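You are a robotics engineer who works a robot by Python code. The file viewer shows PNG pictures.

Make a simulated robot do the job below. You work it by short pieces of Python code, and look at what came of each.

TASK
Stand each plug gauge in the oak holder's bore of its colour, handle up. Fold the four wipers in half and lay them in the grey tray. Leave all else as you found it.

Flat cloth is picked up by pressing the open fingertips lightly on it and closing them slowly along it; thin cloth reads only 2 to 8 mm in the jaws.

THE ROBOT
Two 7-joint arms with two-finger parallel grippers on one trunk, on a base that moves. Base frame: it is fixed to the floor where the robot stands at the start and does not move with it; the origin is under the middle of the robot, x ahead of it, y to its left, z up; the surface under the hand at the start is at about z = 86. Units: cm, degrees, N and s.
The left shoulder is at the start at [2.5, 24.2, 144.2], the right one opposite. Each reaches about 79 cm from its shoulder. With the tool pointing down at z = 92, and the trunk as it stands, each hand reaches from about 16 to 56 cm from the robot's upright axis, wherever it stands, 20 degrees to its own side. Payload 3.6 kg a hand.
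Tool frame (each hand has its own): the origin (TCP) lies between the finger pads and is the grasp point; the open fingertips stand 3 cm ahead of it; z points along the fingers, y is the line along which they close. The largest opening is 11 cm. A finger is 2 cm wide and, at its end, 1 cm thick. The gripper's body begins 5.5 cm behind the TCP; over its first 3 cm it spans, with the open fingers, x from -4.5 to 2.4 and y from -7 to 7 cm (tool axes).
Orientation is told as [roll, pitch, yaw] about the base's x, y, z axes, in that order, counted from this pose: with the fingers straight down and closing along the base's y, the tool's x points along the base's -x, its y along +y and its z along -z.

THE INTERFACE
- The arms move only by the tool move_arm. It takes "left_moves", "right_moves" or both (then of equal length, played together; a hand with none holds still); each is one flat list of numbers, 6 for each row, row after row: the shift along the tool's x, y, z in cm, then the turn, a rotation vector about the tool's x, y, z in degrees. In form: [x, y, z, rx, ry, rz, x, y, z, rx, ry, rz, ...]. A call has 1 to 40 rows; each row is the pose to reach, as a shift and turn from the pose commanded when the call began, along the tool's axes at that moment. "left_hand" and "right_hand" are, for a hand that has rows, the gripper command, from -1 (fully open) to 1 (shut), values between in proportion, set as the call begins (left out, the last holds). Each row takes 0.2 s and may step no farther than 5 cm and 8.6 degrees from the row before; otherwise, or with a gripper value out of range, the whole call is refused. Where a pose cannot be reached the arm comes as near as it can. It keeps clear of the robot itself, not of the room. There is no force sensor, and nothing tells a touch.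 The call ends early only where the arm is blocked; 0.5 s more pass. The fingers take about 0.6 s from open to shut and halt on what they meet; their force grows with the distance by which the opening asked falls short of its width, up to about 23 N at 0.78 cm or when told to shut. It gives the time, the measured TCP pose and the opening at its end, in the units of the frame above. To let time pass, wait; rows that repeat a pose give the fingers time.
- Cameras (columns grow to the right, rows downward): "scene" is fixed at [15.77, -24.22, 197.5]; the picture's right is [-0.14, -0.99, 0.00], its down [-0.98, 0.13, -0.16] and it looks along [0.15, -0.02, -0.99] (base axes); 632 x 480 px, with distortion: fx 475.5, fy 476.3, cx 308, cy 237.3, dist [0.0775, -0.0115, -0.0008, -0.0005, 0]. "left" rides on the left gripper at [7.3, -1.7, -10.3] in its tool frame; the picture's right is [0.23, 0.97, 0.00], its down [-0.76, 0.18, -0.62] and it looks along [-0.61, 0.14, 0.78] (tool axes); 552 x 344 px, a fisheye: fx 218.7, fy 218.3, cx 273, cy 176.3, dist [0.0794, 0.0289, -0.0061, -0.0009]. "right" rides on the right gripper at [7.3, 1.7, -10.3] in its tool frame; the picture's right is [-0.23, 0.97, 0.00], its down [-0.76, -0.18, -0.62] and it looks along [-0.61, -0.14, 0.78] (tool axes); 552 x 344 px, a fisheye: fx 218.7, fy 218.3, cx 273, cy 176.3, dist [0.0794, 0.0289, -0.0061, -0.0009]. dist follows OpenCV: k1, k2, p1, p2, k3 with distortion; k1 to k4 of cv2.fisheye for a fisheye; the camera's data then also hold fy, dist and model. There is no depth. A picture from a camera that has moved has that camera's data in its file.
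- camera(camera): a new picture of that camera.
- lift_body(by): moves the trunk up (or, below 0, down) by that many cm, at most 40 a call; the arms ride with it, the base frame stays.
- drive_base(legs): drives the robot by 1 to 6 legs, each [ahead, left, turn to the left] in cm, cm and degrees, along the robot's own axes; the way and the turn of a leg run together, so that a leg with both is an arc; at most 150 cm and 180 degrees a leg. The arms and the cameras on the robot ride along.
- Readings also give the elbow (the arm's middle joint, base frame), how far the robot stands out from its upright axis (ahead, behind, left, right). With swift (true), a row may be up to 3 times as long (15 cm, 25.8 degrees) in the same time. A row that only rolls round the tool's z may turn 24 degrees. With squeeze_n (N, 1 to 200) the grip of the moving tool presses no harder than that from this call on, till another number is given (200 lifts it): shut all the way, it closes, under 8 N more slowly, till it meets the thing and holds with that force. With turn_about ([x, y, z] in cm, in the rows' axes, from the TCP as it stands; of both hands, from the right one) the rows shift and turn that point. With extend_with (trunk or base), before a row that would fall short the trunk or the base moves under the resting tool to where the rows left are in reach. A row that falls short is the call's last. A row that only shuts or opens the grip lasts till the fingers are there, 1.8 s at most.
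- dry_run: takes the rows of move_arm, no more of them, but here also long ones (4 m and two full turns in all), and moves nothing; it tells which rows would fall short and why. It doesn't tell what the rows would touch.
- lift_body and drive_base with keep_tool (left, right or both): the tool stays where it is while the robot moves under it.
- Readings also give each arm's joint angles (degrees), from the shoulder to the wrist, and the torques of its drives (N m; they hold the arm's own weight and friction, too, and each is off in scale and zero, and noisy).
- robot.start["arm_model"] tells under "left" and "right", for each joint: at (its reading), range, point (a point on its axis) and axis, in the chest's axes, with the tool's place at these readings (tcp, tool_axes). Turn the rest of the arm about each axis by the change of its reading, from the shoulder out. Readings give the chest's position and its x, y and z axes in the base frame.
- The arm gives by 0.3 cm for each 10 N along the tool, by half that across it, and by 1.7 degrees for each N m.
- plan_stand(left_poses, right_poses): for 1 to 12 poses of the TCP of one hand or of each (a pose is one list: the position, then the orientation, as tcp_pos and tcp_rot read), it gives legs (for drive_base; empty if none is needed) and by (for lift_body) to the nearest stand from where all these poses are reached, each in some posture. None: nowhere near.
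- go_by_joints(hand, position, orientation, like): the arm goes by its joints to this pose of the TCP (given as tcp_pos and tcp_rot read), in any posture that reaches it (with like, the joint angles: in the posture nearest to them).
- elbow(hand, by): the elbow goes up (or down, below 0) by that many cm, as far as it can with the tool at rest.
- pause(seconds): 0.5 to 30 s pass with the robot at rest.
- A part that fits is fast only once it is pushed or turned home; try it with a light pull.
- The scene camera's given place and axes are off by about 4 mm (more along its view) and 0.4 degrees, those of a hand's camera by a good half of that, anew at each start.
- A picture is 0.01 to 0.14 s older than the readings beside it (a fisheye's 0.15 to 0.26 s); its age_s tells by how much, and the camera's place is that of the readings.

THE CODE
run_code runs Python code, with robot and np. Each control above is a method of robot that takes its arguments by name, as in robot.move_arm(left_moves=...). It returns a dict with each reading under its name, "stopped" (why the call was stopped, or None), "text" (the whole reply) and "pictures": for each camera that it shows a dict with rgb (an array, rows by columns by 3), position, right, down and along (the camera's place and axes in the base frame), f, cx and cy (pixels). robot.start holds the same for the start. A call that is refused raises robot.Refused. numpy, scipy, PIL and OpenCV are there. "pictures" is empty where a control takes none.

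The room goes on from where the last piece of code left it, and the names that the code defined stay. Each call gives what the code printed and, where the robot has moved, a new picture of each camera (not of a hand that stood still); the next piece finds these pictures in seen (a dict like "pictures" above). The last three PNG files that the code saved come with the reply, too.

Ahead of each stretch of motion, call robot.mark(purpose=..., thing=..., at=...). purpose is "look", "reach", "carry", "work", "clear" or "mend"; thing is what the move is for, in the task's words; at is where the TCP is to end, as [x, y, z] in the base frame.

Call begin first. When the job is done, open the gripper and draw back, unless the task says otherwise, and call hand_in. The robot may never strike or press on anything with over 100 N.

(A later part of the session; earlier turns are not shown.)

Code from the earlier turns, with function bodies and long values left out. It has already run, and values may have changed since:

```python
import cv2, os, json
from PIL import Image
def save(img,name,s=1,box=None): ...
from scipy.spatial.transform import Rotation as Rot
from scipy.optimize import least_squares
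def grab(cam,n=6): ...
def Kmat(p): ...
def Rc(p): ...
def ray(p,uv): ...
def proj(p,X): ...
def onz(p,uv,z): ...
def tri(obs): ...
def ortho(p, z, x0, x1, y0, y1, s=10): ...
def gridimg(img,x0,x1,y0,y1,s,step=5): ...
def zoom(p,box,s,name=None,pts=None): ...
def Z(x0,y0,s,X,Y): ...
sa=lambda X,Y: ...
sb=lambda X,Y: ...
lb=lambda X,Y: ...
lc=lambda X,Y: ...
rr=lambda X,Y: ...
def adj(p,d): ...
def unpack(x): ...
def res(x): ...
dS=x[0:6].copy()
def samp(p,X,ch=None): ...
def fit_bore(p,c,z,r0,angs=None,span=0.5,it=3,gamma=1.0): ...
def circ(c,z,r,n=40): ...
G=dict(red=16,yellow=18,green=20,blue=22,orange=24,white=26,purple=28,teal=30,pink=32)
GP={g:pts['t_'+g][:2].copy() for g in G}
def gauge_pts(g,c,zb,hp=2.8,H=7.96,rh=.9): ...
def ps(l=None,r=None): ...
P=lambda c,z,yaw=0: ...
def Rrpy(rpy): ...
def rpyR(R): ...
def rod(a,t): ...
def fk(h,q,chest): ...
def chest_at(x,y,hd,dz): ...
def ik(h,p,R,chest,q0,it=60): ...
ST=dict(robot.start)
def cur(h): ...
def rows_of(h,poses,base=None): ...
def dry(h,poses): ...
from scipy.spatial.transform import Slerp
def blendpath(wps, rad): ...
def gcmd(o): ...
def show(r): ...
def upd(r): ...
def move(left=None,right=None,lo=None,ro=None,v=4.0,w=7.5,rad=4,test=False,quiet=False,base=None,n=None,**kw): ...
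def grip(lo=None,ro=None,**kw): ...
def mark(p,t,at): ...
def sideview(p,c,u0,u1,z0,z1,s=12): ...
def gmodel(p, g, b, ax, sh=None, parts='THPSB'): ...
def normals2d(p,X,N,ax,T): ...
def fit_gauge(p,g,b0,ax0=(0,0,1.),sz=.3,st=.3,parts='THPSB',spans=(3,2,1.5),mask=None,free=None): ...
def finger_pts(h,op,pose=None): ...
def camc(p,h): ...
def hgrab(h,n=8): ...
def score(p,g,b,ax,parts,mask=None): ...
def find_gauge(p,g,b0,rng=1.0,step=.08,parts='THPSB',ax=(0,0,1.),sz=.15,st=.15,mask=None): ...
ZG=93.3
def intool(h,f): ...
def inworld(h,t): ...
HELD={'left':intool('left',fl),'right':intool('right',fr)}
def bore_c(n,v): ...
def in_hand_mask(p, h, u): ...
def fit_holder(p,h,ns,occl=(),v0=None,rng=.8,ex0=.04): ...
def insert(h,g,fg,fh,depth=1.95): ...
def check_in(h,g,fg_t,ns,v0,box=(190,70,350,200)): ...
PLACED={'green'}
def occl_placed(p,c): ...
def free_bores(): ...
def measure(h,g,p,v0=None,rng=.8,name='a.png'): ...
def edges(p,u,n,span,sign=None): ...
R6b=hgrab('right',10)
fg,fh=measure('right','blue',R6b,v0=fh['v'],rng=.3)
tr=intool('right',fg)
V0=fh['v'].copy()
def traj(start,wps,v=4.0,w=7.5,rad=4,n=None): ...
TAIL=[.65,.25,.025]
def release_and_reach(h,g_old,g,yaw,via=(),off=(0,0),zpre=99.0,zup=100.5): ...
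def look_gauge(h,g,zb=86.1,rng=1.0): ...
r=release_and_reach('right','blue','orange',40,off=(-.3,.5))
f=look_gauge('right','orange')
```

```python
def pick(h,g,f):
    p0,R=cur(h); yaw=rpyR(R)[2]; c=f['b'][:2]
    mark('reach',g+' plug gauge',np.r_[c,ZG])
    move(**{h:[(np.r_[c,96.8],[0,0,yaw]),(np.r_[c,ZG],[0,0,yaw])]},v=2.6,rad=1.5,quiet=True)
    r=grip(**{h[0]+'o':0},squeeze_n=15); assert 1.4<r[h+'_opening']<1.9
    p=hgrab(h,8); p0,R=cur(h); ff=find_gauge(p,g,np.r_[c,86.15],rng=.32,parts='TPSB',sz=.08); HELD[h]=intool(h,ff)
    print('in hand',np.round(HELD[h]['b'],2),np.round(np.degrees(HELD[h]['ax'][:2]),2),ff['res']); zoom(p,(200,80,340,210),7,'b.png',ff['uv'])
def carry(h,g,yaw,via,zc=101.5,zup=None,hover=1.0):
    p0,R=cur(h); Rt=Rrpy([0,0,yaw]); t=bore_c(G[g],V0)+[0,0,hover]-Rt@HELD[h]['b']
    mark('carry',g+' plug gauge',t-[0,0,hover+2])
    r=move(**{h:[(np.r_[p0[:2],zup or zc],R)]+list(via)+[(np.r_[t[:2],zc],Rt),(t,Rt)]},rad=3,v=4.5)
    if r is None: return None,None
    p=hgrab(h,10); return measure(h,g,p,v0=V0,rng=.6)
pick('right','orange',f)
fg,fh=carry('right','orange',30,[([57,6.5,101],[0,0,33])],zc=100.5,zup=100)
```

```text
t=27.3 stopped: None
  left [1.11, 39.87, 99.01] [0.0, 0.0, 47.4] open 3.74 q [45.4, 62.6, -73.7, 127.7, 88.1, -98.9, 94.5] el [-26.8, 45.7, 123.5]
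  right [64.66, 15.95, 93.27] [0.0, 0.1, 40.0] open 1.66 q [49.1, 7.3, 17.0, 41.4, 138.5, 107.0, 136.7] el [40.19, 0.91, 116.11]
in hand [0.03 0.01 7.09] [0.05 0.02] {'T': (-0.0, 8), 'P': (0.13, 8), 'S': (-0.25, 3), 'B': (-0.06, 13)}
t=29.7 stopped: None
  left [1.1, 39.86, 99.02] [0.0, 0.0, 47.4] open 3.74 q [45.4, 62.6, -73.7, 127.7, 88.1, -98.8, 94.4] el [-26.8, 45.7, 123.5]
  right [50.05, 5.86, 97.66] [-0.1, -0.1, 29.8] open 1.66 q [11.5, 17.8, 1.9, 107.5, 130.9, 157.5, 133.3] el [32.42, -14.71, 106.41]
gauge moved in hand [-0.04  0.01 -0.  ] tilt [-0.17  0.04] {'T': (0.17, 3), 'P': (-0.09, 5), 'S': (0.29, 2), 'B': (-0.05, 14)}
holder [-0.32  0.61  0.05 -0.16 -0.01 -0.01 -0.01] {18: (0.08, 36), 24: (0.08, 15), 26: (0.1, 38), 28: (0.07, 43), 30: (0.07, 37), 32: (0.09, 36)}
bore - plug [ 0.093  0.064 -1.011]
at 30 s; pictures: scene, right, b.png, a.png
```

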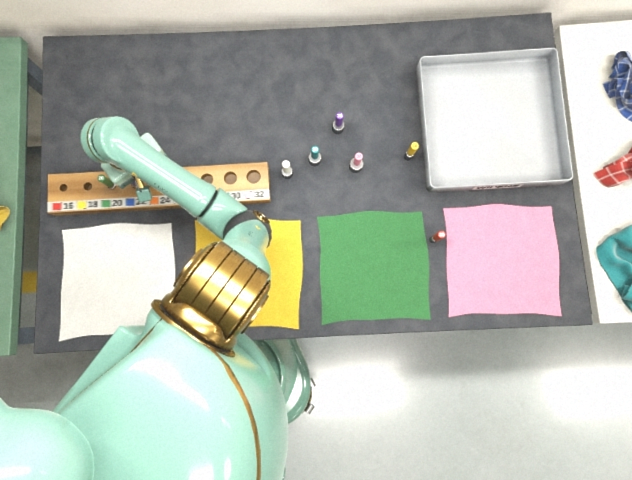

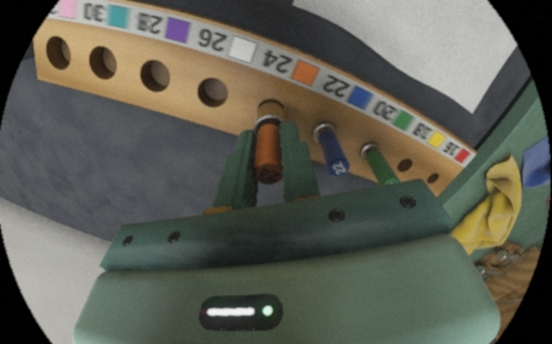

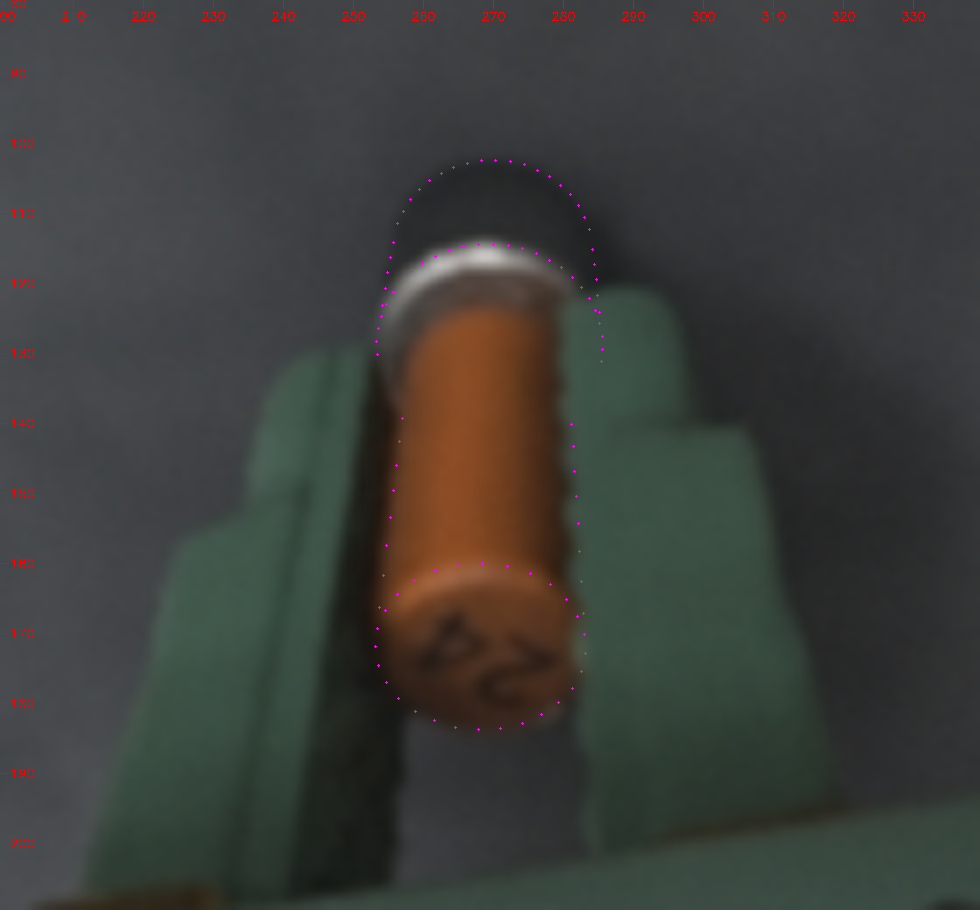

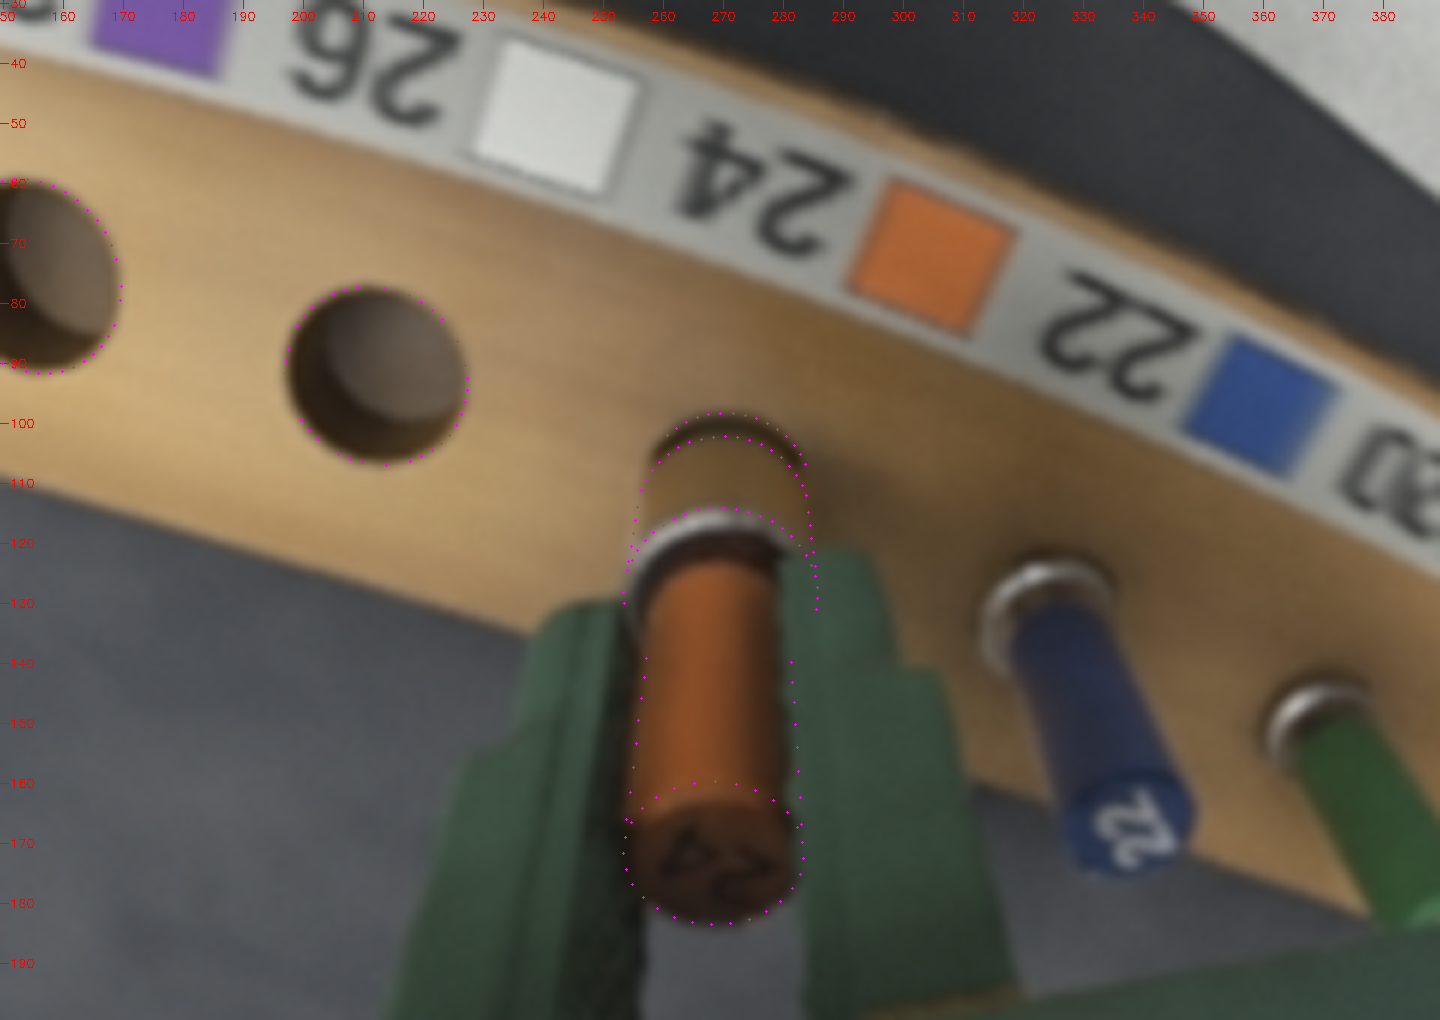

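```python
def insert(h,g,fg,fh,depth=2.0):
    p0,R=cur(h); d=fh['c'][G[g]]-fg['b']; print('corr',np.round(d,3)); assert np.abs(d[:2]).max()<.6 and -1.7<d[2]<-.5
    a=p0+[d[0],d[1],min(0,d[2]+.55)]; b=p0+[d[0],d[1],d[2]]; e=p0+[d[0],d[1],d[2]-depth]
    poses=[(p0+(a-p0)*[.8,.8,.5],R),(a,R),(b+[0,0,.1],R),(b+[0,0,-.45],R),(b+[0,0,-1.2],R),(b+[0,0,-1.85],R),(e,R)]
    mark('carry',g+' plug gauge',e)
    r=upd(robot.move_arm(**{h+'_moves':rows_of(h,poses)})); print('at',r[h+'_tcp_pos'],'aim',np.round(e,2),r['stopped']); return r
def put(h,g,fg,fh):
    t=intool(h,fg); insert(h,g,fg,fh)
    p=hgrab(h,8); b,ax=inworld(h,t); f=fit_gauge(p,g,b,ax,sz=.3,st=.5,parts='TP',spans=(2.5,1.5,1))
    print('slip',np.round(f['b']-b,2),'gauge-bore',np.round(f['b']-fh['c'][G[g]],2)); zoom(p,(190,70,350,200),6,'c.png',f['uv'])
    ok=np.abs(f['b']-b).max()<.2 and (f['b']-fh['c'][G[g]])[2]<-1.75
    if ok: PLACED.add(g)
    return ok
ok=put('right','orange',fg,fh); V0[:2]=fh['v'][:2]; V0[3]=fh['v'][3]; print(ok)
p0,R=cur('right'); t=np.r_[GP['red']+[0,.3],99]
move(right=[(np.r_[p0[:2],102],R),([53,-18,101],[0,0,10]),([46,-42,101],[0,0,-5]),(t+[0,0,2.5],[0,0,-20]),(t,[0,0,-20])],rad=[3,12,12,3],v=4.5,test=True)
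```

```text
corr [ 0.093  0.064 -1.011]
at [50.16, 5.93, 94.68] aim [50.14  5.92 94.65] None
slip [ 0.    0.02 -0.01] gauge-bore [ 0.02  0.02 -1.98]
True
rows 20 every row is in reach
at 31 s; pictures: scene, right, c.png
```

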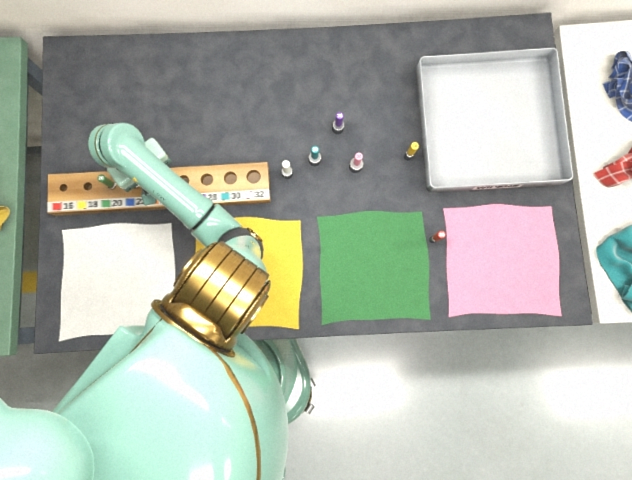

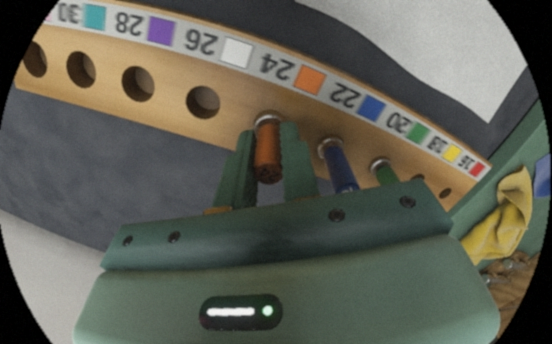

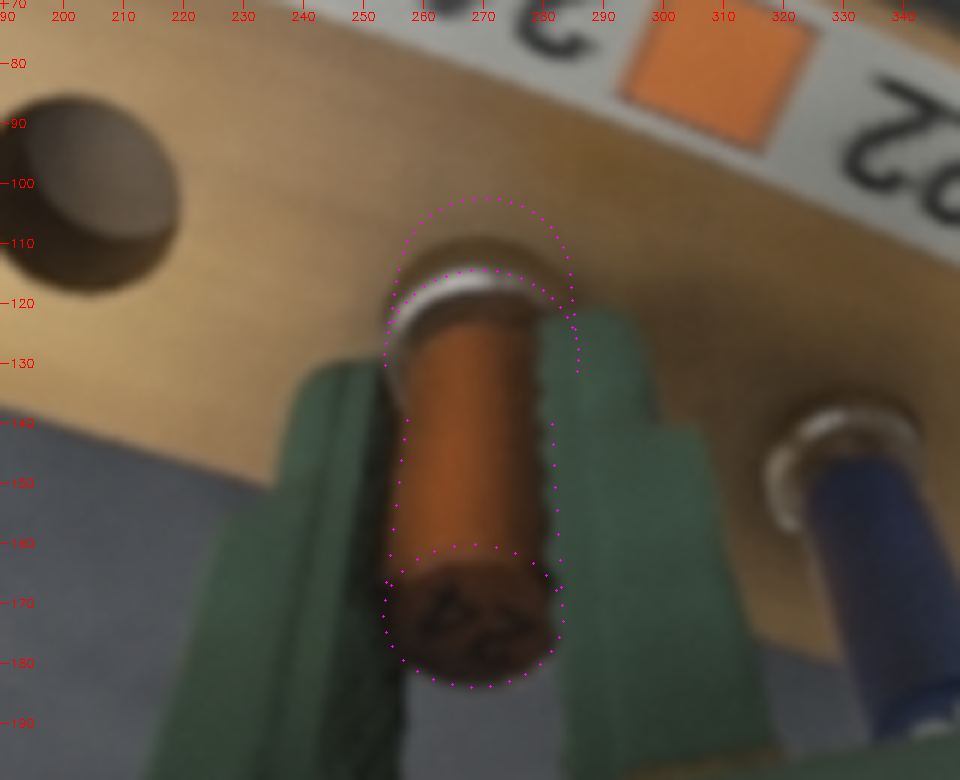

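```python
def release_and_reach(h,g_old,g,yaw,via=(),off=(-.4,.5),zpre=99.0,zup=102.,rads=None):
    p0,R=cur(h); mark('clear',g_old+' plug gauge',np.r_[p0[:2],zup])
    upd(robot.move_arm(**{h+'_moves':[0.]*6,h+'_hand':gcmd(3.8)})); t=np.r_[GP[g]+off,zpre]; mark('reach',g+' plug gauge',t)
    return move(**{h:[(np.r_[p0[:2],zup],R)]+list(via)+[(t+[0,0,2.5],[0,0,yaw]),(t,[0,0,yaw])]},rad=[3]+[12]*len(via)+[3],v=4.5)
r=release_and_reach('right','orange','red',-20,via=[([53,-18,101],[0,0,10]),([46,-42,101],[0,0,-5])])
f=look_gauge('right','red')
```

```text
t=36.9 stopped: None
  left [1.08, 39.83, 99.03] [0.0, 0.0, 47.4] open 3.74 q [45.4, 62.6, -73.7, 127.7, 88.1, -98.8, 94.4] el [-26.8, 45.7, 123.5]
  right [28.58, -55.45, 98.93] [0.1, 0.0, -20.0] open 3.77 q [-29.7, 9.3, 112.3, 92.0, 150.9, 144.3, 86.4] el [14.3, -31.62, 110.11]
red [ 29.09 -55.01  86.05] vs scene [0.25 0.84] [-0.31 -0.09] {'T': (0.04, 10), 'H': (-0.08, 3), 'P': (0.1, 13), 'S': (-0.01, 4), 'B': (-0.0, 10)}
at 37 s; pictures: scene, right, a.png
```

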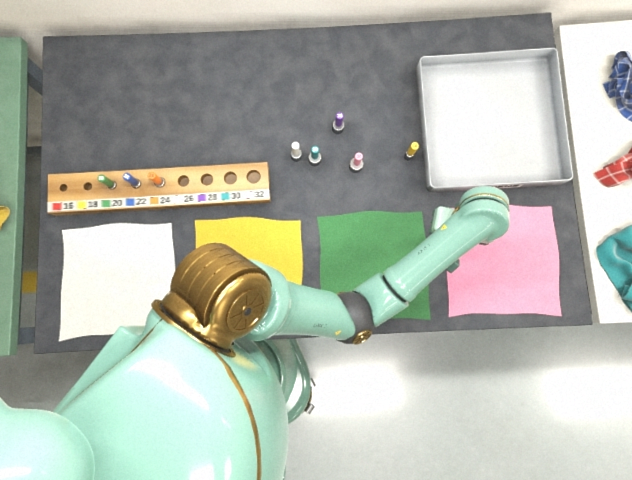

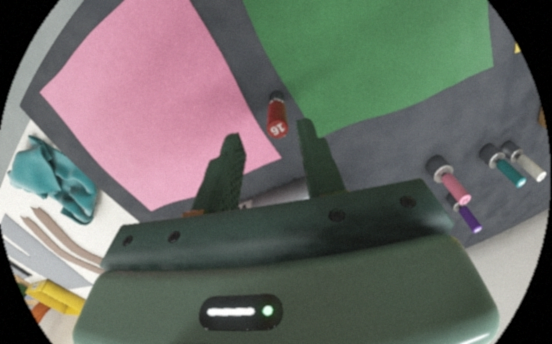

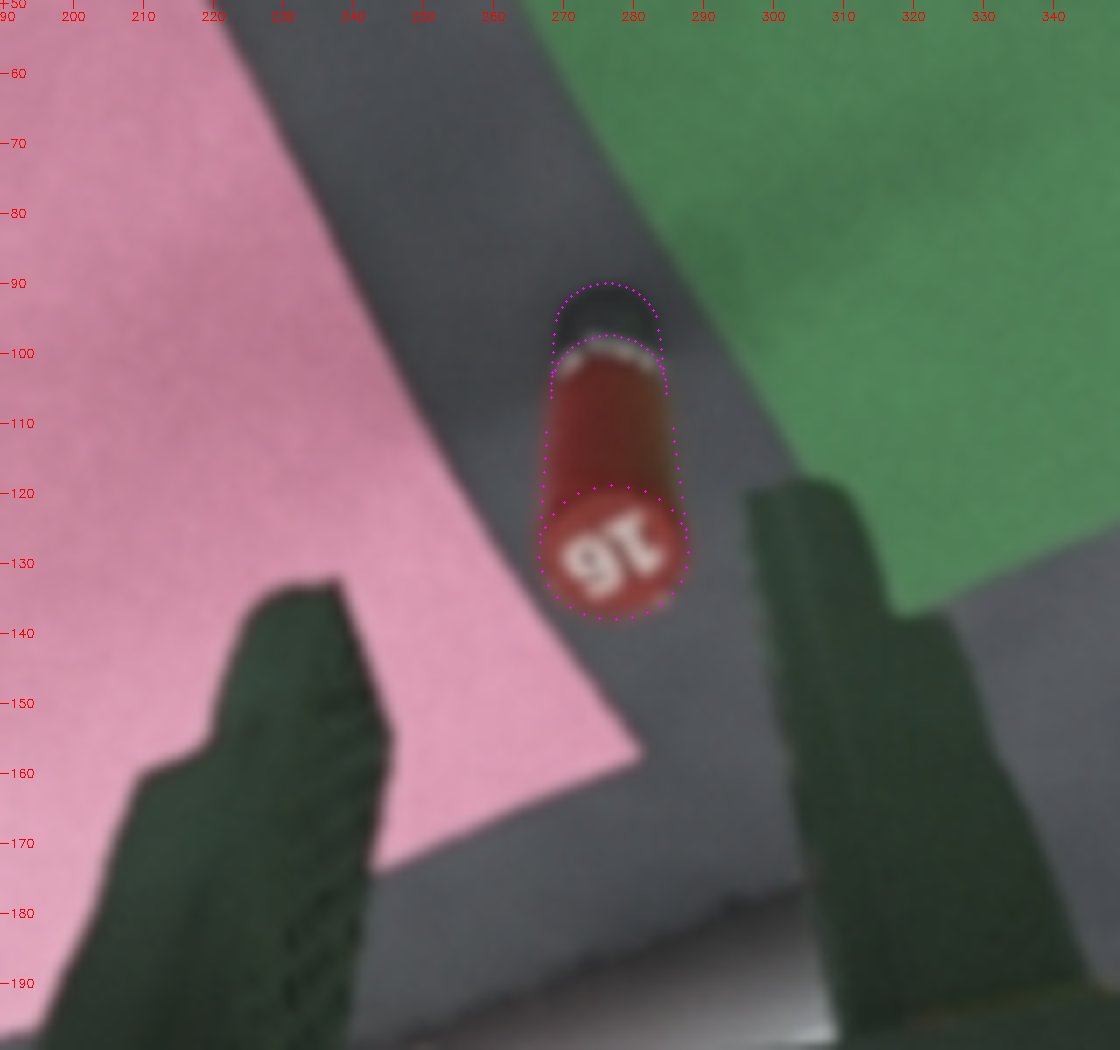

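```python
S8=adj(grab('scene',10),dS)
for g in ('white','teal','pink','purple','yellow'):
    b0=np.r_[GP[g],86.1] if g!='white' else np.r_[onz(S8,(295,146),94.1)[:2],86.1]
    ff=find_gauge(S8,g,b0,rng=1.0,step=.1,sz=.02,st=.02); print(g,np.round(ff['b'][:2],2),np.round(ff['b'][:2]-GP[g],2))
    if g=='white': GP[g]=ff['b'][:2]; uvw=ff['uv']
zoom(S8,(230,100,430,220),7,'a.png',uvw)
def chest_now(): return (np.array(ST['chest position']),np.array(ST['chest axes']).T)
print(ST['chest position'],ST['trunk travel left (down, up)'])
T=traj((np.array([50.16,5.93,94.68]),Rrpy([0,0,30])),[([50.16,5.93,102],[0,0,30]),([53,-18,101],[0,0,10]),([46,-42,101],[0,0,-5]),([28.4,-55.4,101.5],[0,0,-20]),([28.4,-55.4,99],[0,0,-20])],4.5,7.5,[3,12,12,3])
q=np.array([9,12,7,103,131,148,134.])
for p,R in T:
    q,e,el=ik('right',p,R,chest_now(),q); print(np.round(p,1),np.round(q),round(e,2),np.round(el))
```

```text
white [ 53.43 -26.84] [ 4.02 -2.73]
teal [ 51.89 -31.11] [-0.01 -0.03]
pink [ 48.96 -40.65] [-0.01 -0.02]
purple [ 58.99 -37.79] [-0.04 -0.04]
yellow [ 49.6  -53.48] [ 0.01 -0.01]
[0.98, 1.06, 135.27] [-46.6, 29.7]
[50.2  5.9 96.9] [ 11.  16.   3. 106. 130. 155. 133.] 0.0 [ 32. -14. 106.]
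[ 50.2   5.2 101.2] [ 14.  29.  -4. 111. 140. 163. 140.] 0.0 [ 37. -18. 109.]
[ 50.7   1.  101.8] [  8.  32.   2. 116. 143. 164. 141.] 0.0 [ 36. -21. 109.]
[ 51.3  -3.5 101.6] [  1.  33.  11. 118. 145. 162. 140.] 0.0 [ 34. -24. 109.]
[ 51.8  -7.9 101.4] [ -6.  32.  21. 119. 147. 161. 138.] 0.0 [ 32. -26. 109.]
[ 52.  -12.4 101.3] [-11.  31.  30. 120. 148. 159. 136.] 0.0 [ 30. -28. 109.]
[ 51.9 -16.8 101.1] [-16.  29.  38. 120. 150. 157. 133.] 0.0 [ 28. -30. 109.]
[ 51.4 -21.3 101.1] [-20.  27.  47. 119. 152. 156. 130.] 0.0 [ 26. -31. 110.]
[ 50.6 -25.7 101. ] [-24.  25.  54. 118. 155. 154. 127.] 0.0 [ 24. -32. 110.]
[ 49.5 -30.  101. ] [-27.  23.  62. 116. 157. 152. 124.] 0.0 [ 22. -33. 110.]
[ 48.1 -34.2 101. ] [-29.  21.  68. 114. 159. 150. 120.] 0.0 [ 21. -33. 111.]
[ 46.2 -38.3 101. ] [-32.  19.  75. 111. 161. 148. 117.] 0.0 [ 19. -34. 111.]
[ 43.8 -42.  101.1] [-34.  16.  81. 109. 163. 146. 115.] 0.0 [ 17. -34. 111.]
[ 40.9 -45.5 101.2] [-35.  14.  87. 106. 164. 145. 111.] 0.01 [ 16. -34. 112.]
[ 37.5 -48.4 101.2] [-36.  11.  93. 104. 164. 145. 106.] 0.0 [ 14. -34. 112.]
[ 34.  -51.1 101.3] [-37.   9.  98. 102. 163. 144. 102.] 0.0 [ 13. -34. 112.]
[ 30.4 -53.9 101.4] [-38.   8. 104.  98. 163. 144.  98.] 0.0 [ 12. -33. 112.]
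[ 28.5 -55.3 100.2] [-37.   7. 107.  94. 163. 140.  97.] 0.0 [ 11. -33. 112.]
[ 28.4 -55.4  99.1] [-35.   7. 107.  93. 163. 138.  97.] 0.0 [ 12. -33. 111.]
[ 28.4 -55.4  99. ] [-35.   7. 107.  92. 163. 138.  97.] 0.0 [ 12. -33. 111.]
at 37 s; pictures: a.png
```

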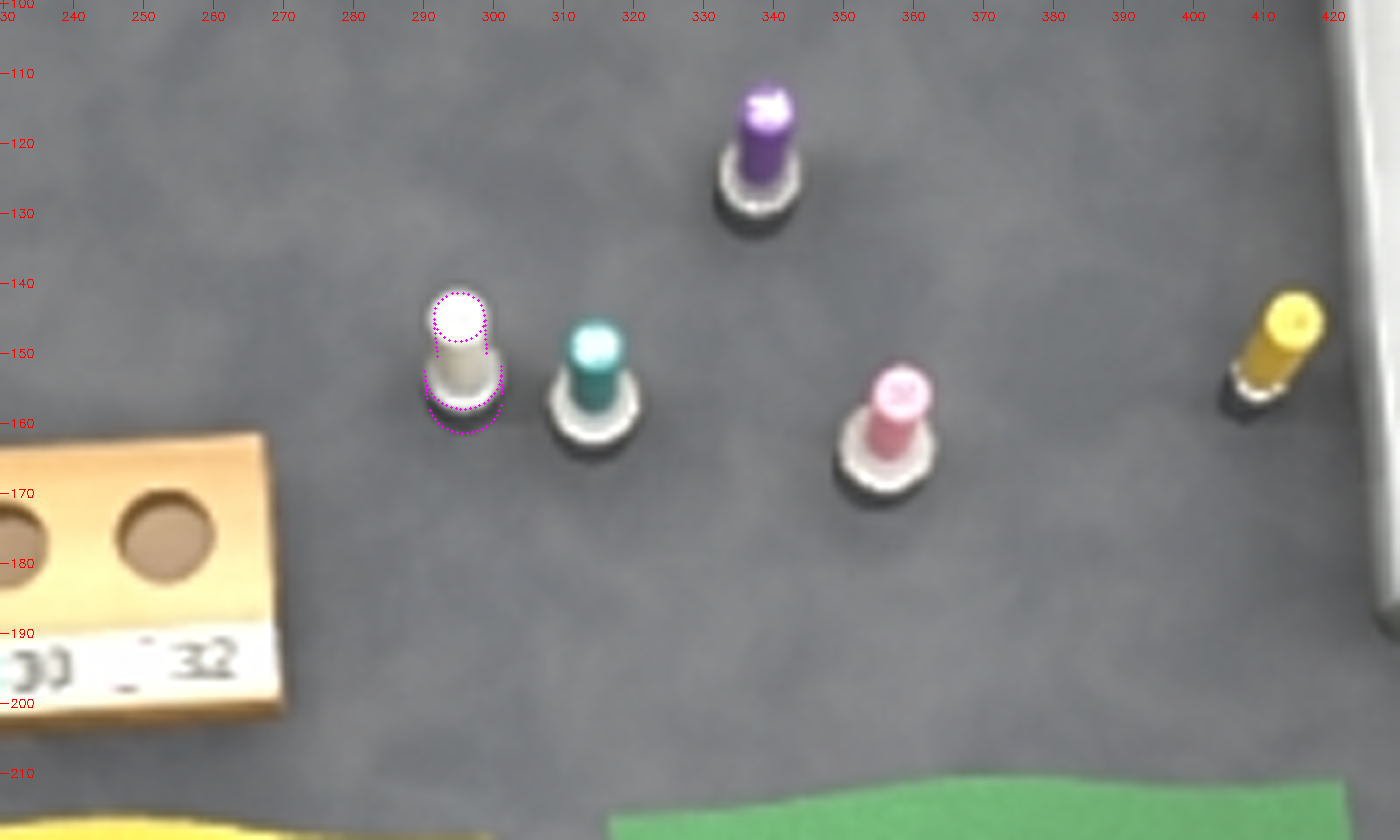

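```python
def carry(h,g,yaw,via,zc=101.5,zup=None,hover=1.0,rv=12):
    p0,R=cur(h); Rt=Rrpy([0,0,yaw]); t=bore_c(G[g],V0)+[0,0,hover]-Rt@HELD[h]['b']
    mark('carry',g+' plug gauge',t-[0,0,hover+2])
    r=move(**{h:[(np.r_[p0[:2],zup or zc],R)]+list(via)+[(np.r_[t[:2],zc],Rt),(t,Rt)]},rad=[3]+[rv]*len(via)+[2.5],v=4.5)
    if r is None: return None,None
    p=hgrab(h,10); return measure(h,g,p,v0=V0,rng=.6)
pick('right','red',f)
fg,fh=carry('right','red',25,[([45,-44,105.5],[0,0,-5]),([56,-17,105.5],[0,0,10]),([56.5,17,103],[0,0,25])],zc=101,zup=102)
```

```text
t=39.5 stopped: None
  left [1.07, 39.85, 99.02] [-0.1, 0.0, 47.4] open 3.74 q [45.4, 62.6, -73.6, 127.7, 88.1, -98.9, 94.5] el [-26.8, 45.7, 123.5]
  right [29.09, -55.02, 93.29] [0.1, 0.0, -20.0] open 1.66 q [-19.0, 11.3, 117.2, 85.6, 145.7, 132.7, 84.9] el [18.3, -28.59, 107.62]
in hand [0.18 0.11 7.13] [0.01 0.11] {'T': (-0.08, 6), 'P': (-0.08, 2), 'S': (-0.16, 4), 'B': (0.38, 1)}
t=45.6 stopped: None
  left [1.09, 39.88, 99.01] [-0.1, 0.0, 47.4] open 3.74 q [45.4, 62.6, -73.6, 127.7, 88.1, -98.9, 94.5] el [-26.8, 45.7, 123.5]
  right [51.72, 27.61, 97.52] [-0.1, 0.3, 25.2] open 1.63 q [44.7, -6.4, 1.6, 57.9, 130.0, 125.4, 160.2] el [33.22, 5.5, 114.29]
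gauge moved in hand [-0.04  0.08 -0.01] tilt [0.2  0.26] {'T': (-0.02, 6), 'P': (0.18, 6), 'B': (-0.32, 3)}
holder [-0.55  0.45  0.21 -0.19 -0.   -0.02 -0.02] {16: (0.08, 16), 18: (0.08, 38)}
bore - plug [ 0.006 -0.376 -0.673]
at 46 s; pictures: scene, right, b.png, a.png
```

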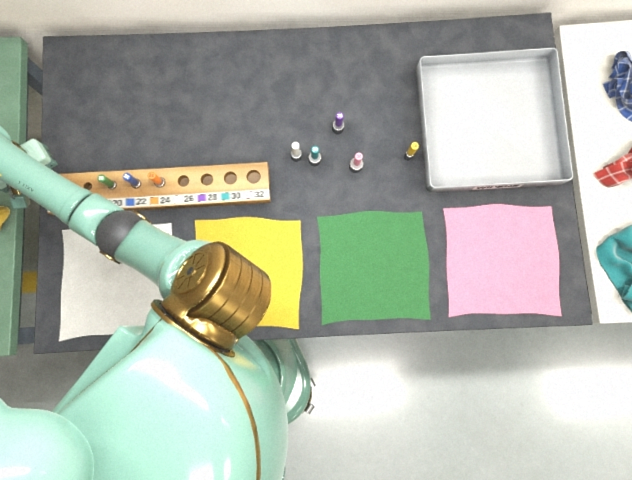

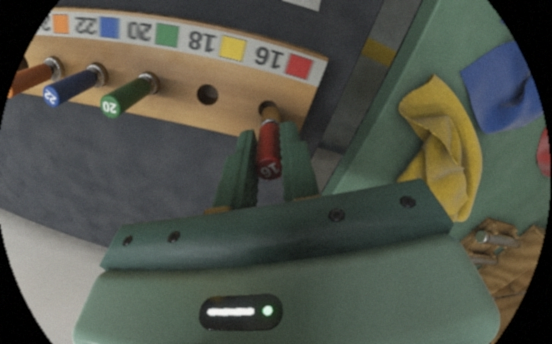

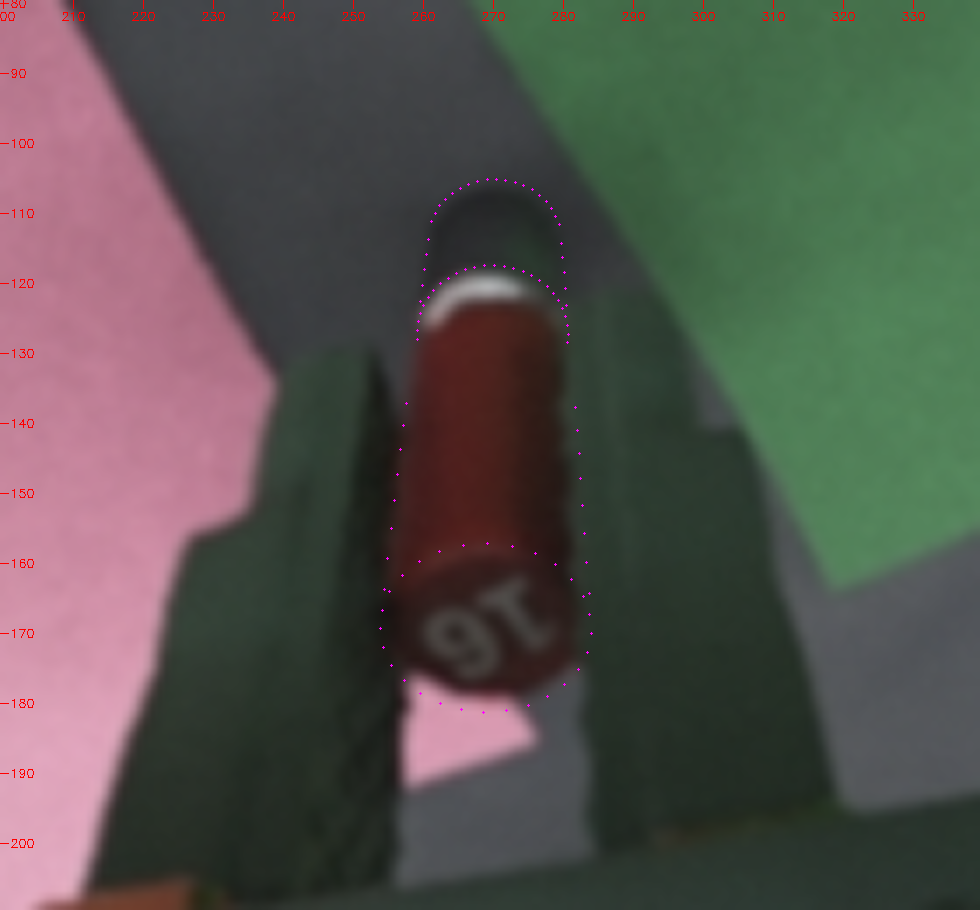

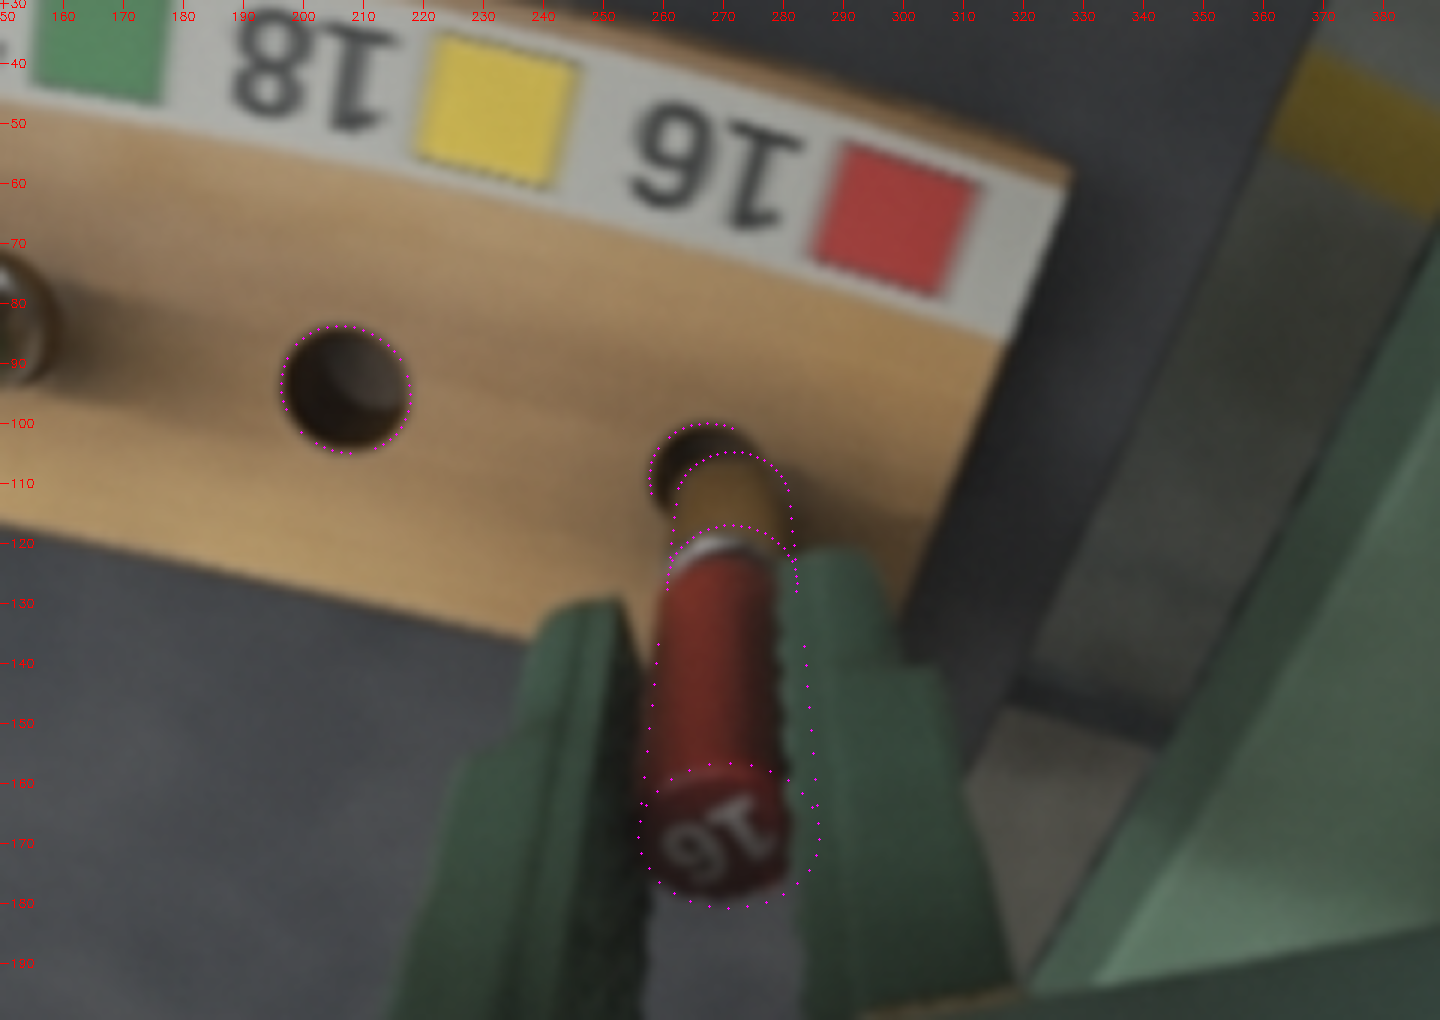

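```python
YH={'right':-0.01,'left':-0.05}
def fit_held(p,h,g,t0,parts='TPSB',sz=.08,rng=.3):
    p0,R=cur(h); r=G[g]/20
    def pose(v): return p0+R@np.array([v[0],YH[h]+v[3],v[1]]),R@np.array([np.radians(v[2]),0,-1])
    def vis(X,T):
        # drop what the fingers hide or border
        Xt=(X-p0)@R; u=proj(p,X); ok=np.ones(len(X),bool); op=ST[h+'_opening']/2
        for s in(-1,1):
            P_=np.array([[a,s*b,c] for a in(-1,1) for b in(op+.02,op+1.2) for c in(3,-5)])
            hull=cv2.convexHull(proj(p,p0+P_@R.T).astype(np.float32))
            near=(s>0)==(h=='right')
            ok&=np.array([cv2.pointPolygonTest(hull,(float(a),float(b)),True)<(-1.2) for a,b in u])
        return ok
    v=np.array([t0['b'][0],t0['b'][2],0,0.]); best=(-1,0)
    for dx in np.arange(-rng,rng+.001,.03):
        b,ax=pose(v+[dx,0,0,0]); s=score(p,g,b,ax,'PB')
        if s>best[0]: best=(s,dx)
    v[0]+=best[1]; z0=v[1]
    for span in (1.5,1.25,1.):
        b,ax=pose(v); X,N,T=gmodel(p,g,b,ax,None,parts); u,n=normals2d(p,X,N,ax/np.linalg.norm(ax),T)
        E,m=edges(p,u,n,span,np.where(T=='P',-1,0)); w=np.clip(m/.02,0,1)*(m>.004)*vis(X,T)*np.where(T=='T',.4,1)
        def f(v):
            b,ax=pose(v); return np.r_[w*((proj(p,gmodel(p,g,b,ax,None,parts)[0])-E)*n).sum(1)/.5,(v[1]-z0)/sz,v[2]/.3,v[3]/.03]
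        v=least_squares(f,v,loss='cauchy').x
    b,ax=pose(v); rr_=((proj(p,gmodel(p,g,b,ax,None,parts)[0])-E)*n).sum(1)
    return dict(b=b,ax=ax/np.linalg.norm(ax),v=v,uv=proj(p,gmodel(p,g,b,ax)[0]),res={k:(round(float(np.median(rr_[(T==k)&(w>.2)])),2),int(((T==k)&(w>.2)).sum())) for k in parts if ((T==k)&(w>.2)).any()})
R9=hgrab('right',24)
fg=fit_held(R9,'right','red',dict(b=np.array([.08,0,7.13]))); print(np.round(fg['v'],3),fg['res'])
fh=fit_holder(R9,'right',[16,18],[fg['uv']],v0=fh['v'],rng=.1,ex0=.06); print(np.round(fh['v'],2),fh['rms'],np.round(fh['c'][16]-fg['b'],3))
def bright(p,gam=.6,gain=1.15):
    q=dict(p); q['rgb']=np.clip(255*gain*(p['f32']/255)**gam-40,0,255).astype(np.uint8); return q
a=zoom(bright(R9),(240,90,300,190),11,None,np.r_[fg['uv'],fh['uv']]); b=zoom(bright(R9),(240,90,300,190),11)
Image.fromarray(np.hstack([a,b])).save('a.png')
```

```text
[ 1.01e-01  7.13e+00  3.60e-02 -1.00e-03] {'P': (-0.27, 4), 'S': (-0.01, 2), 'B': (0.03, 7)}
[-0.54  0.45  0.22 -0.16 -0.   -0.01 -0.01] {16: (0.09, 21), 18: (0.06, 33)} [-0.171 -0.213 -0.668]
at 46 s; pictures: a.png
```

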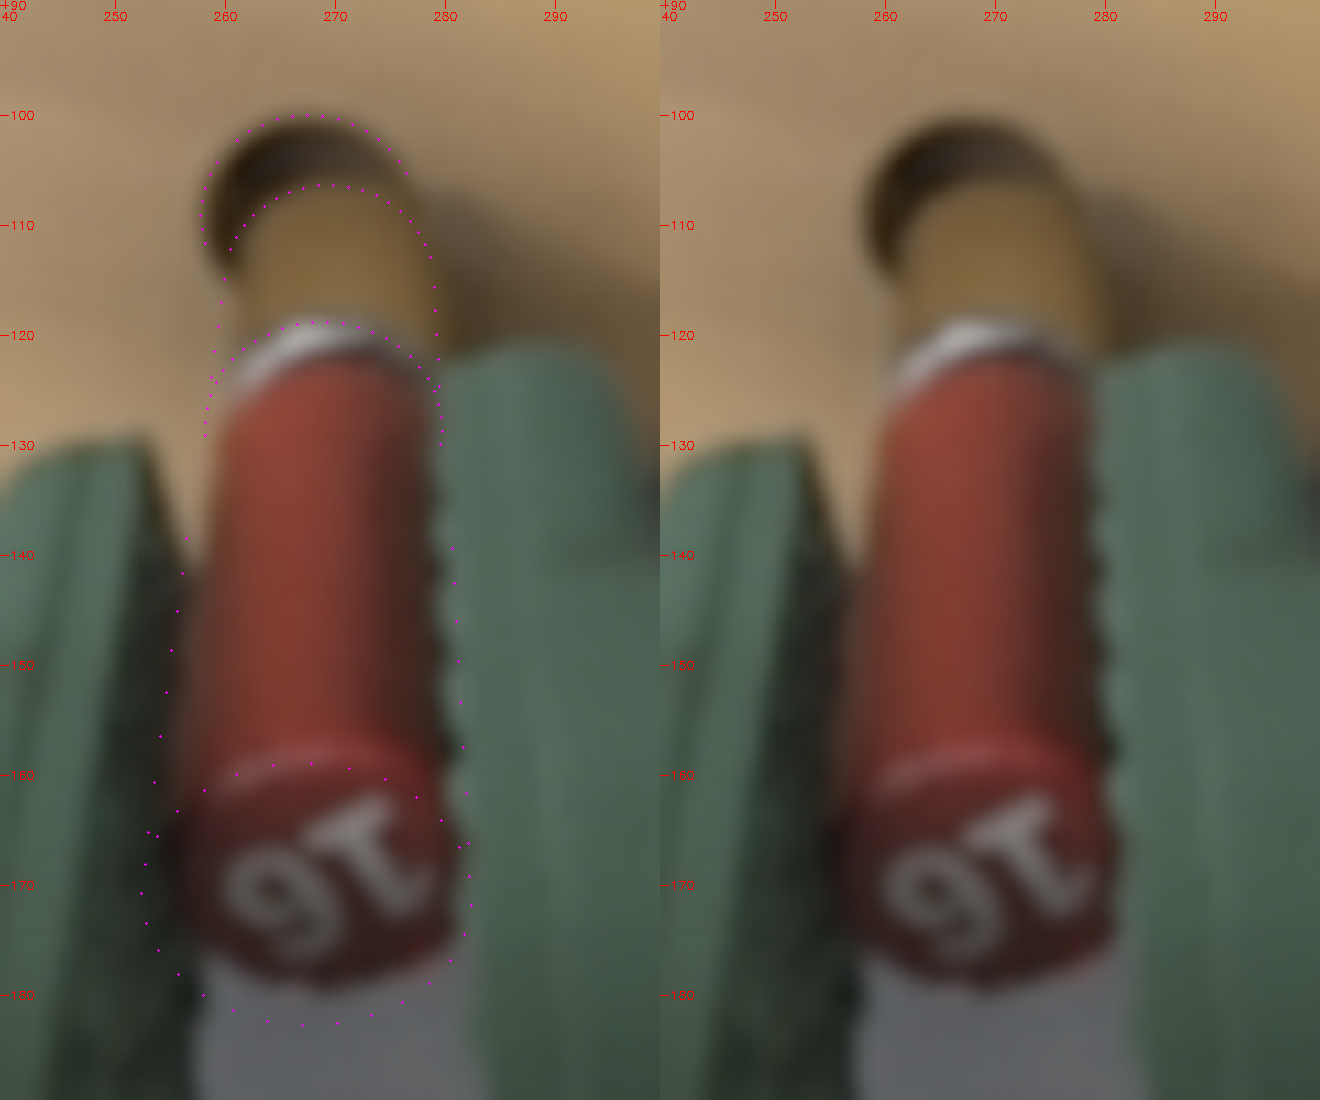

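```python
import glob
fs=sorted(glob.glob('pics/*'),key=os.path.getmtime); print(len(fs),fs[-30:])
im=Image.open([x for x in fs if 'right' in x][-1]); print(im.info)
```

```text
618 ['pics/188_right.json', 'pics/079_right.json', 'pics/022_right.json', 'pics/152_right.json', 'pics/162_scene.png', 'pics/279_scene.json', 'pics/021_left.png', 'pics/134_left.png', 'pics/223_scene.json', 'pics/272_scene.png', 'pics/171_right.json', 'pics/187_right.png', 'pics/286_right.json', 'pics/061_scene.png', 'pics/176_right.json', 'pics/001_scene.json', 'pics/094_left.json', 'pics/025_right.png', 'pics/168_right.png', 'pics/296_right.png', 'pics/291_right.json', 'pics/134_right.png', 'pics/305_right.png', 'pics/000_right.json', 'pics/194_right.png', 'pics/313_right.png', 'pics/134_left.json', 'pics/031_right.json', 'pics/201_right.json', 'pics/238_right.png']
{}
at 46 s; pictures: none, as the robot has not moved
```

```python
js=sorted(glob.glob('pics/*_right.json')); print(open(js[-1]).read())
grp={}
for j in js:
    d=json.load(open(j)); grp.setdefault(tuple(np.round(d['position'],1)),[]).append(j)
for k,v in grp.items(): print(k,len(v),v[0])
```

```text
{"position": [44.43, 26.09, 107.82], "right": [-0.2058, 0.9786, -0.0037], "down": [0.767, 0.1636, 0.6205], "along": [0.6078, 0.1249, -0.7842], "f": 218.7, "cx": 273.0, "cy": 176.3, "fy": 218.3, "dist": [0.0794, 0.0289, -0.0061, -0.0009], "model": "fisheye", "age_s": 0.229}
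(np.float64(25.1), np.float64(-33.2), np.float64(115.1)) 15 pics/000_right.json
(np.float64(41.9), np.float64(-38.9), np.float64(110.2)) 9 pics/075_right.json
(np.float64(42.2), np.float64(-38.6), np.float64(103.6)) 9 pics/095_right.json
(np.float64(34.7), np.float64(-28.8), np.float64(121.0)) 1 pics/124_right.json
(np.float64(34.7), np.float64(-28.8), np.float64(120.9)) 2 pics/134_right.json
(np.float64(44.7), np.float64(6.0), np.float64(112.0)) 11 pics/149_right.json
(np.float64(44.2), np.float64(7.1), np.float64(108.0)) 33 pics/168_right.json
(np.float64(44.4), np.float64(7.1), np.float64(104.9)) 9 pics/203_right.json
(np.float64(57.7), np.float64(12.5), np.float64(109.3)) 9 pics/215_right.json
(np.float64(58.0), np.float64(12.6), np.float64(103.5)) 8 pics/227_right.json
(np.float64(42.8), np.float64(3.7), np.float64(107.9)) 11 pics/237_right.json
(np.float64(43.0), np.float64(3.8), np.float64(104.9)) 9 pics/249_right.json
(np.float64(22.3), np.float64(-51.4), np.float64(109.2)) 9 pics/262_right.json
(np.float64(22.8), np.float64(-50.9), np.float64(103.6)) 8 pics/284_right.json
(np.float64(44.4), np.float64(26.1), np.float64(107.8)) 35 pics/294_right.json
at 46 s; pictures: none, as the robot has not moved
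```

```python
def loadgrp(first,h):
    for k,v in grp.items():
        if v[0].endswith(first+'_right.json'):
            d=json.load(open(v[0])); p={a:(np.array(b) if isinstance(b,list) else b) for a,b in d.items()}
            p['f32']=np.mean([np.array(Image.open(j.replace('.json','.png')).convert('RGB'),np.float32) for j in v[:8]],0); p['rgb']=p['f32'].astype(np.uint8); return camc(p,h)
RG=loadgrp('284','right'); RO=loadgrp('237','right')
a=zoom(bright(RO),(240,90,300,190),9); b=zoom(bright(R9),(240,90,300,190),9); c=zoom(bright(R6b),(240,90,300,190),9)
Image.fromarray(np.hstack([a,b,c])).save('a.png')
zoom(RG,(0,0,552,260),3,'b.png')
```

```text
at 46 s; pictures: a.png, b.png
```

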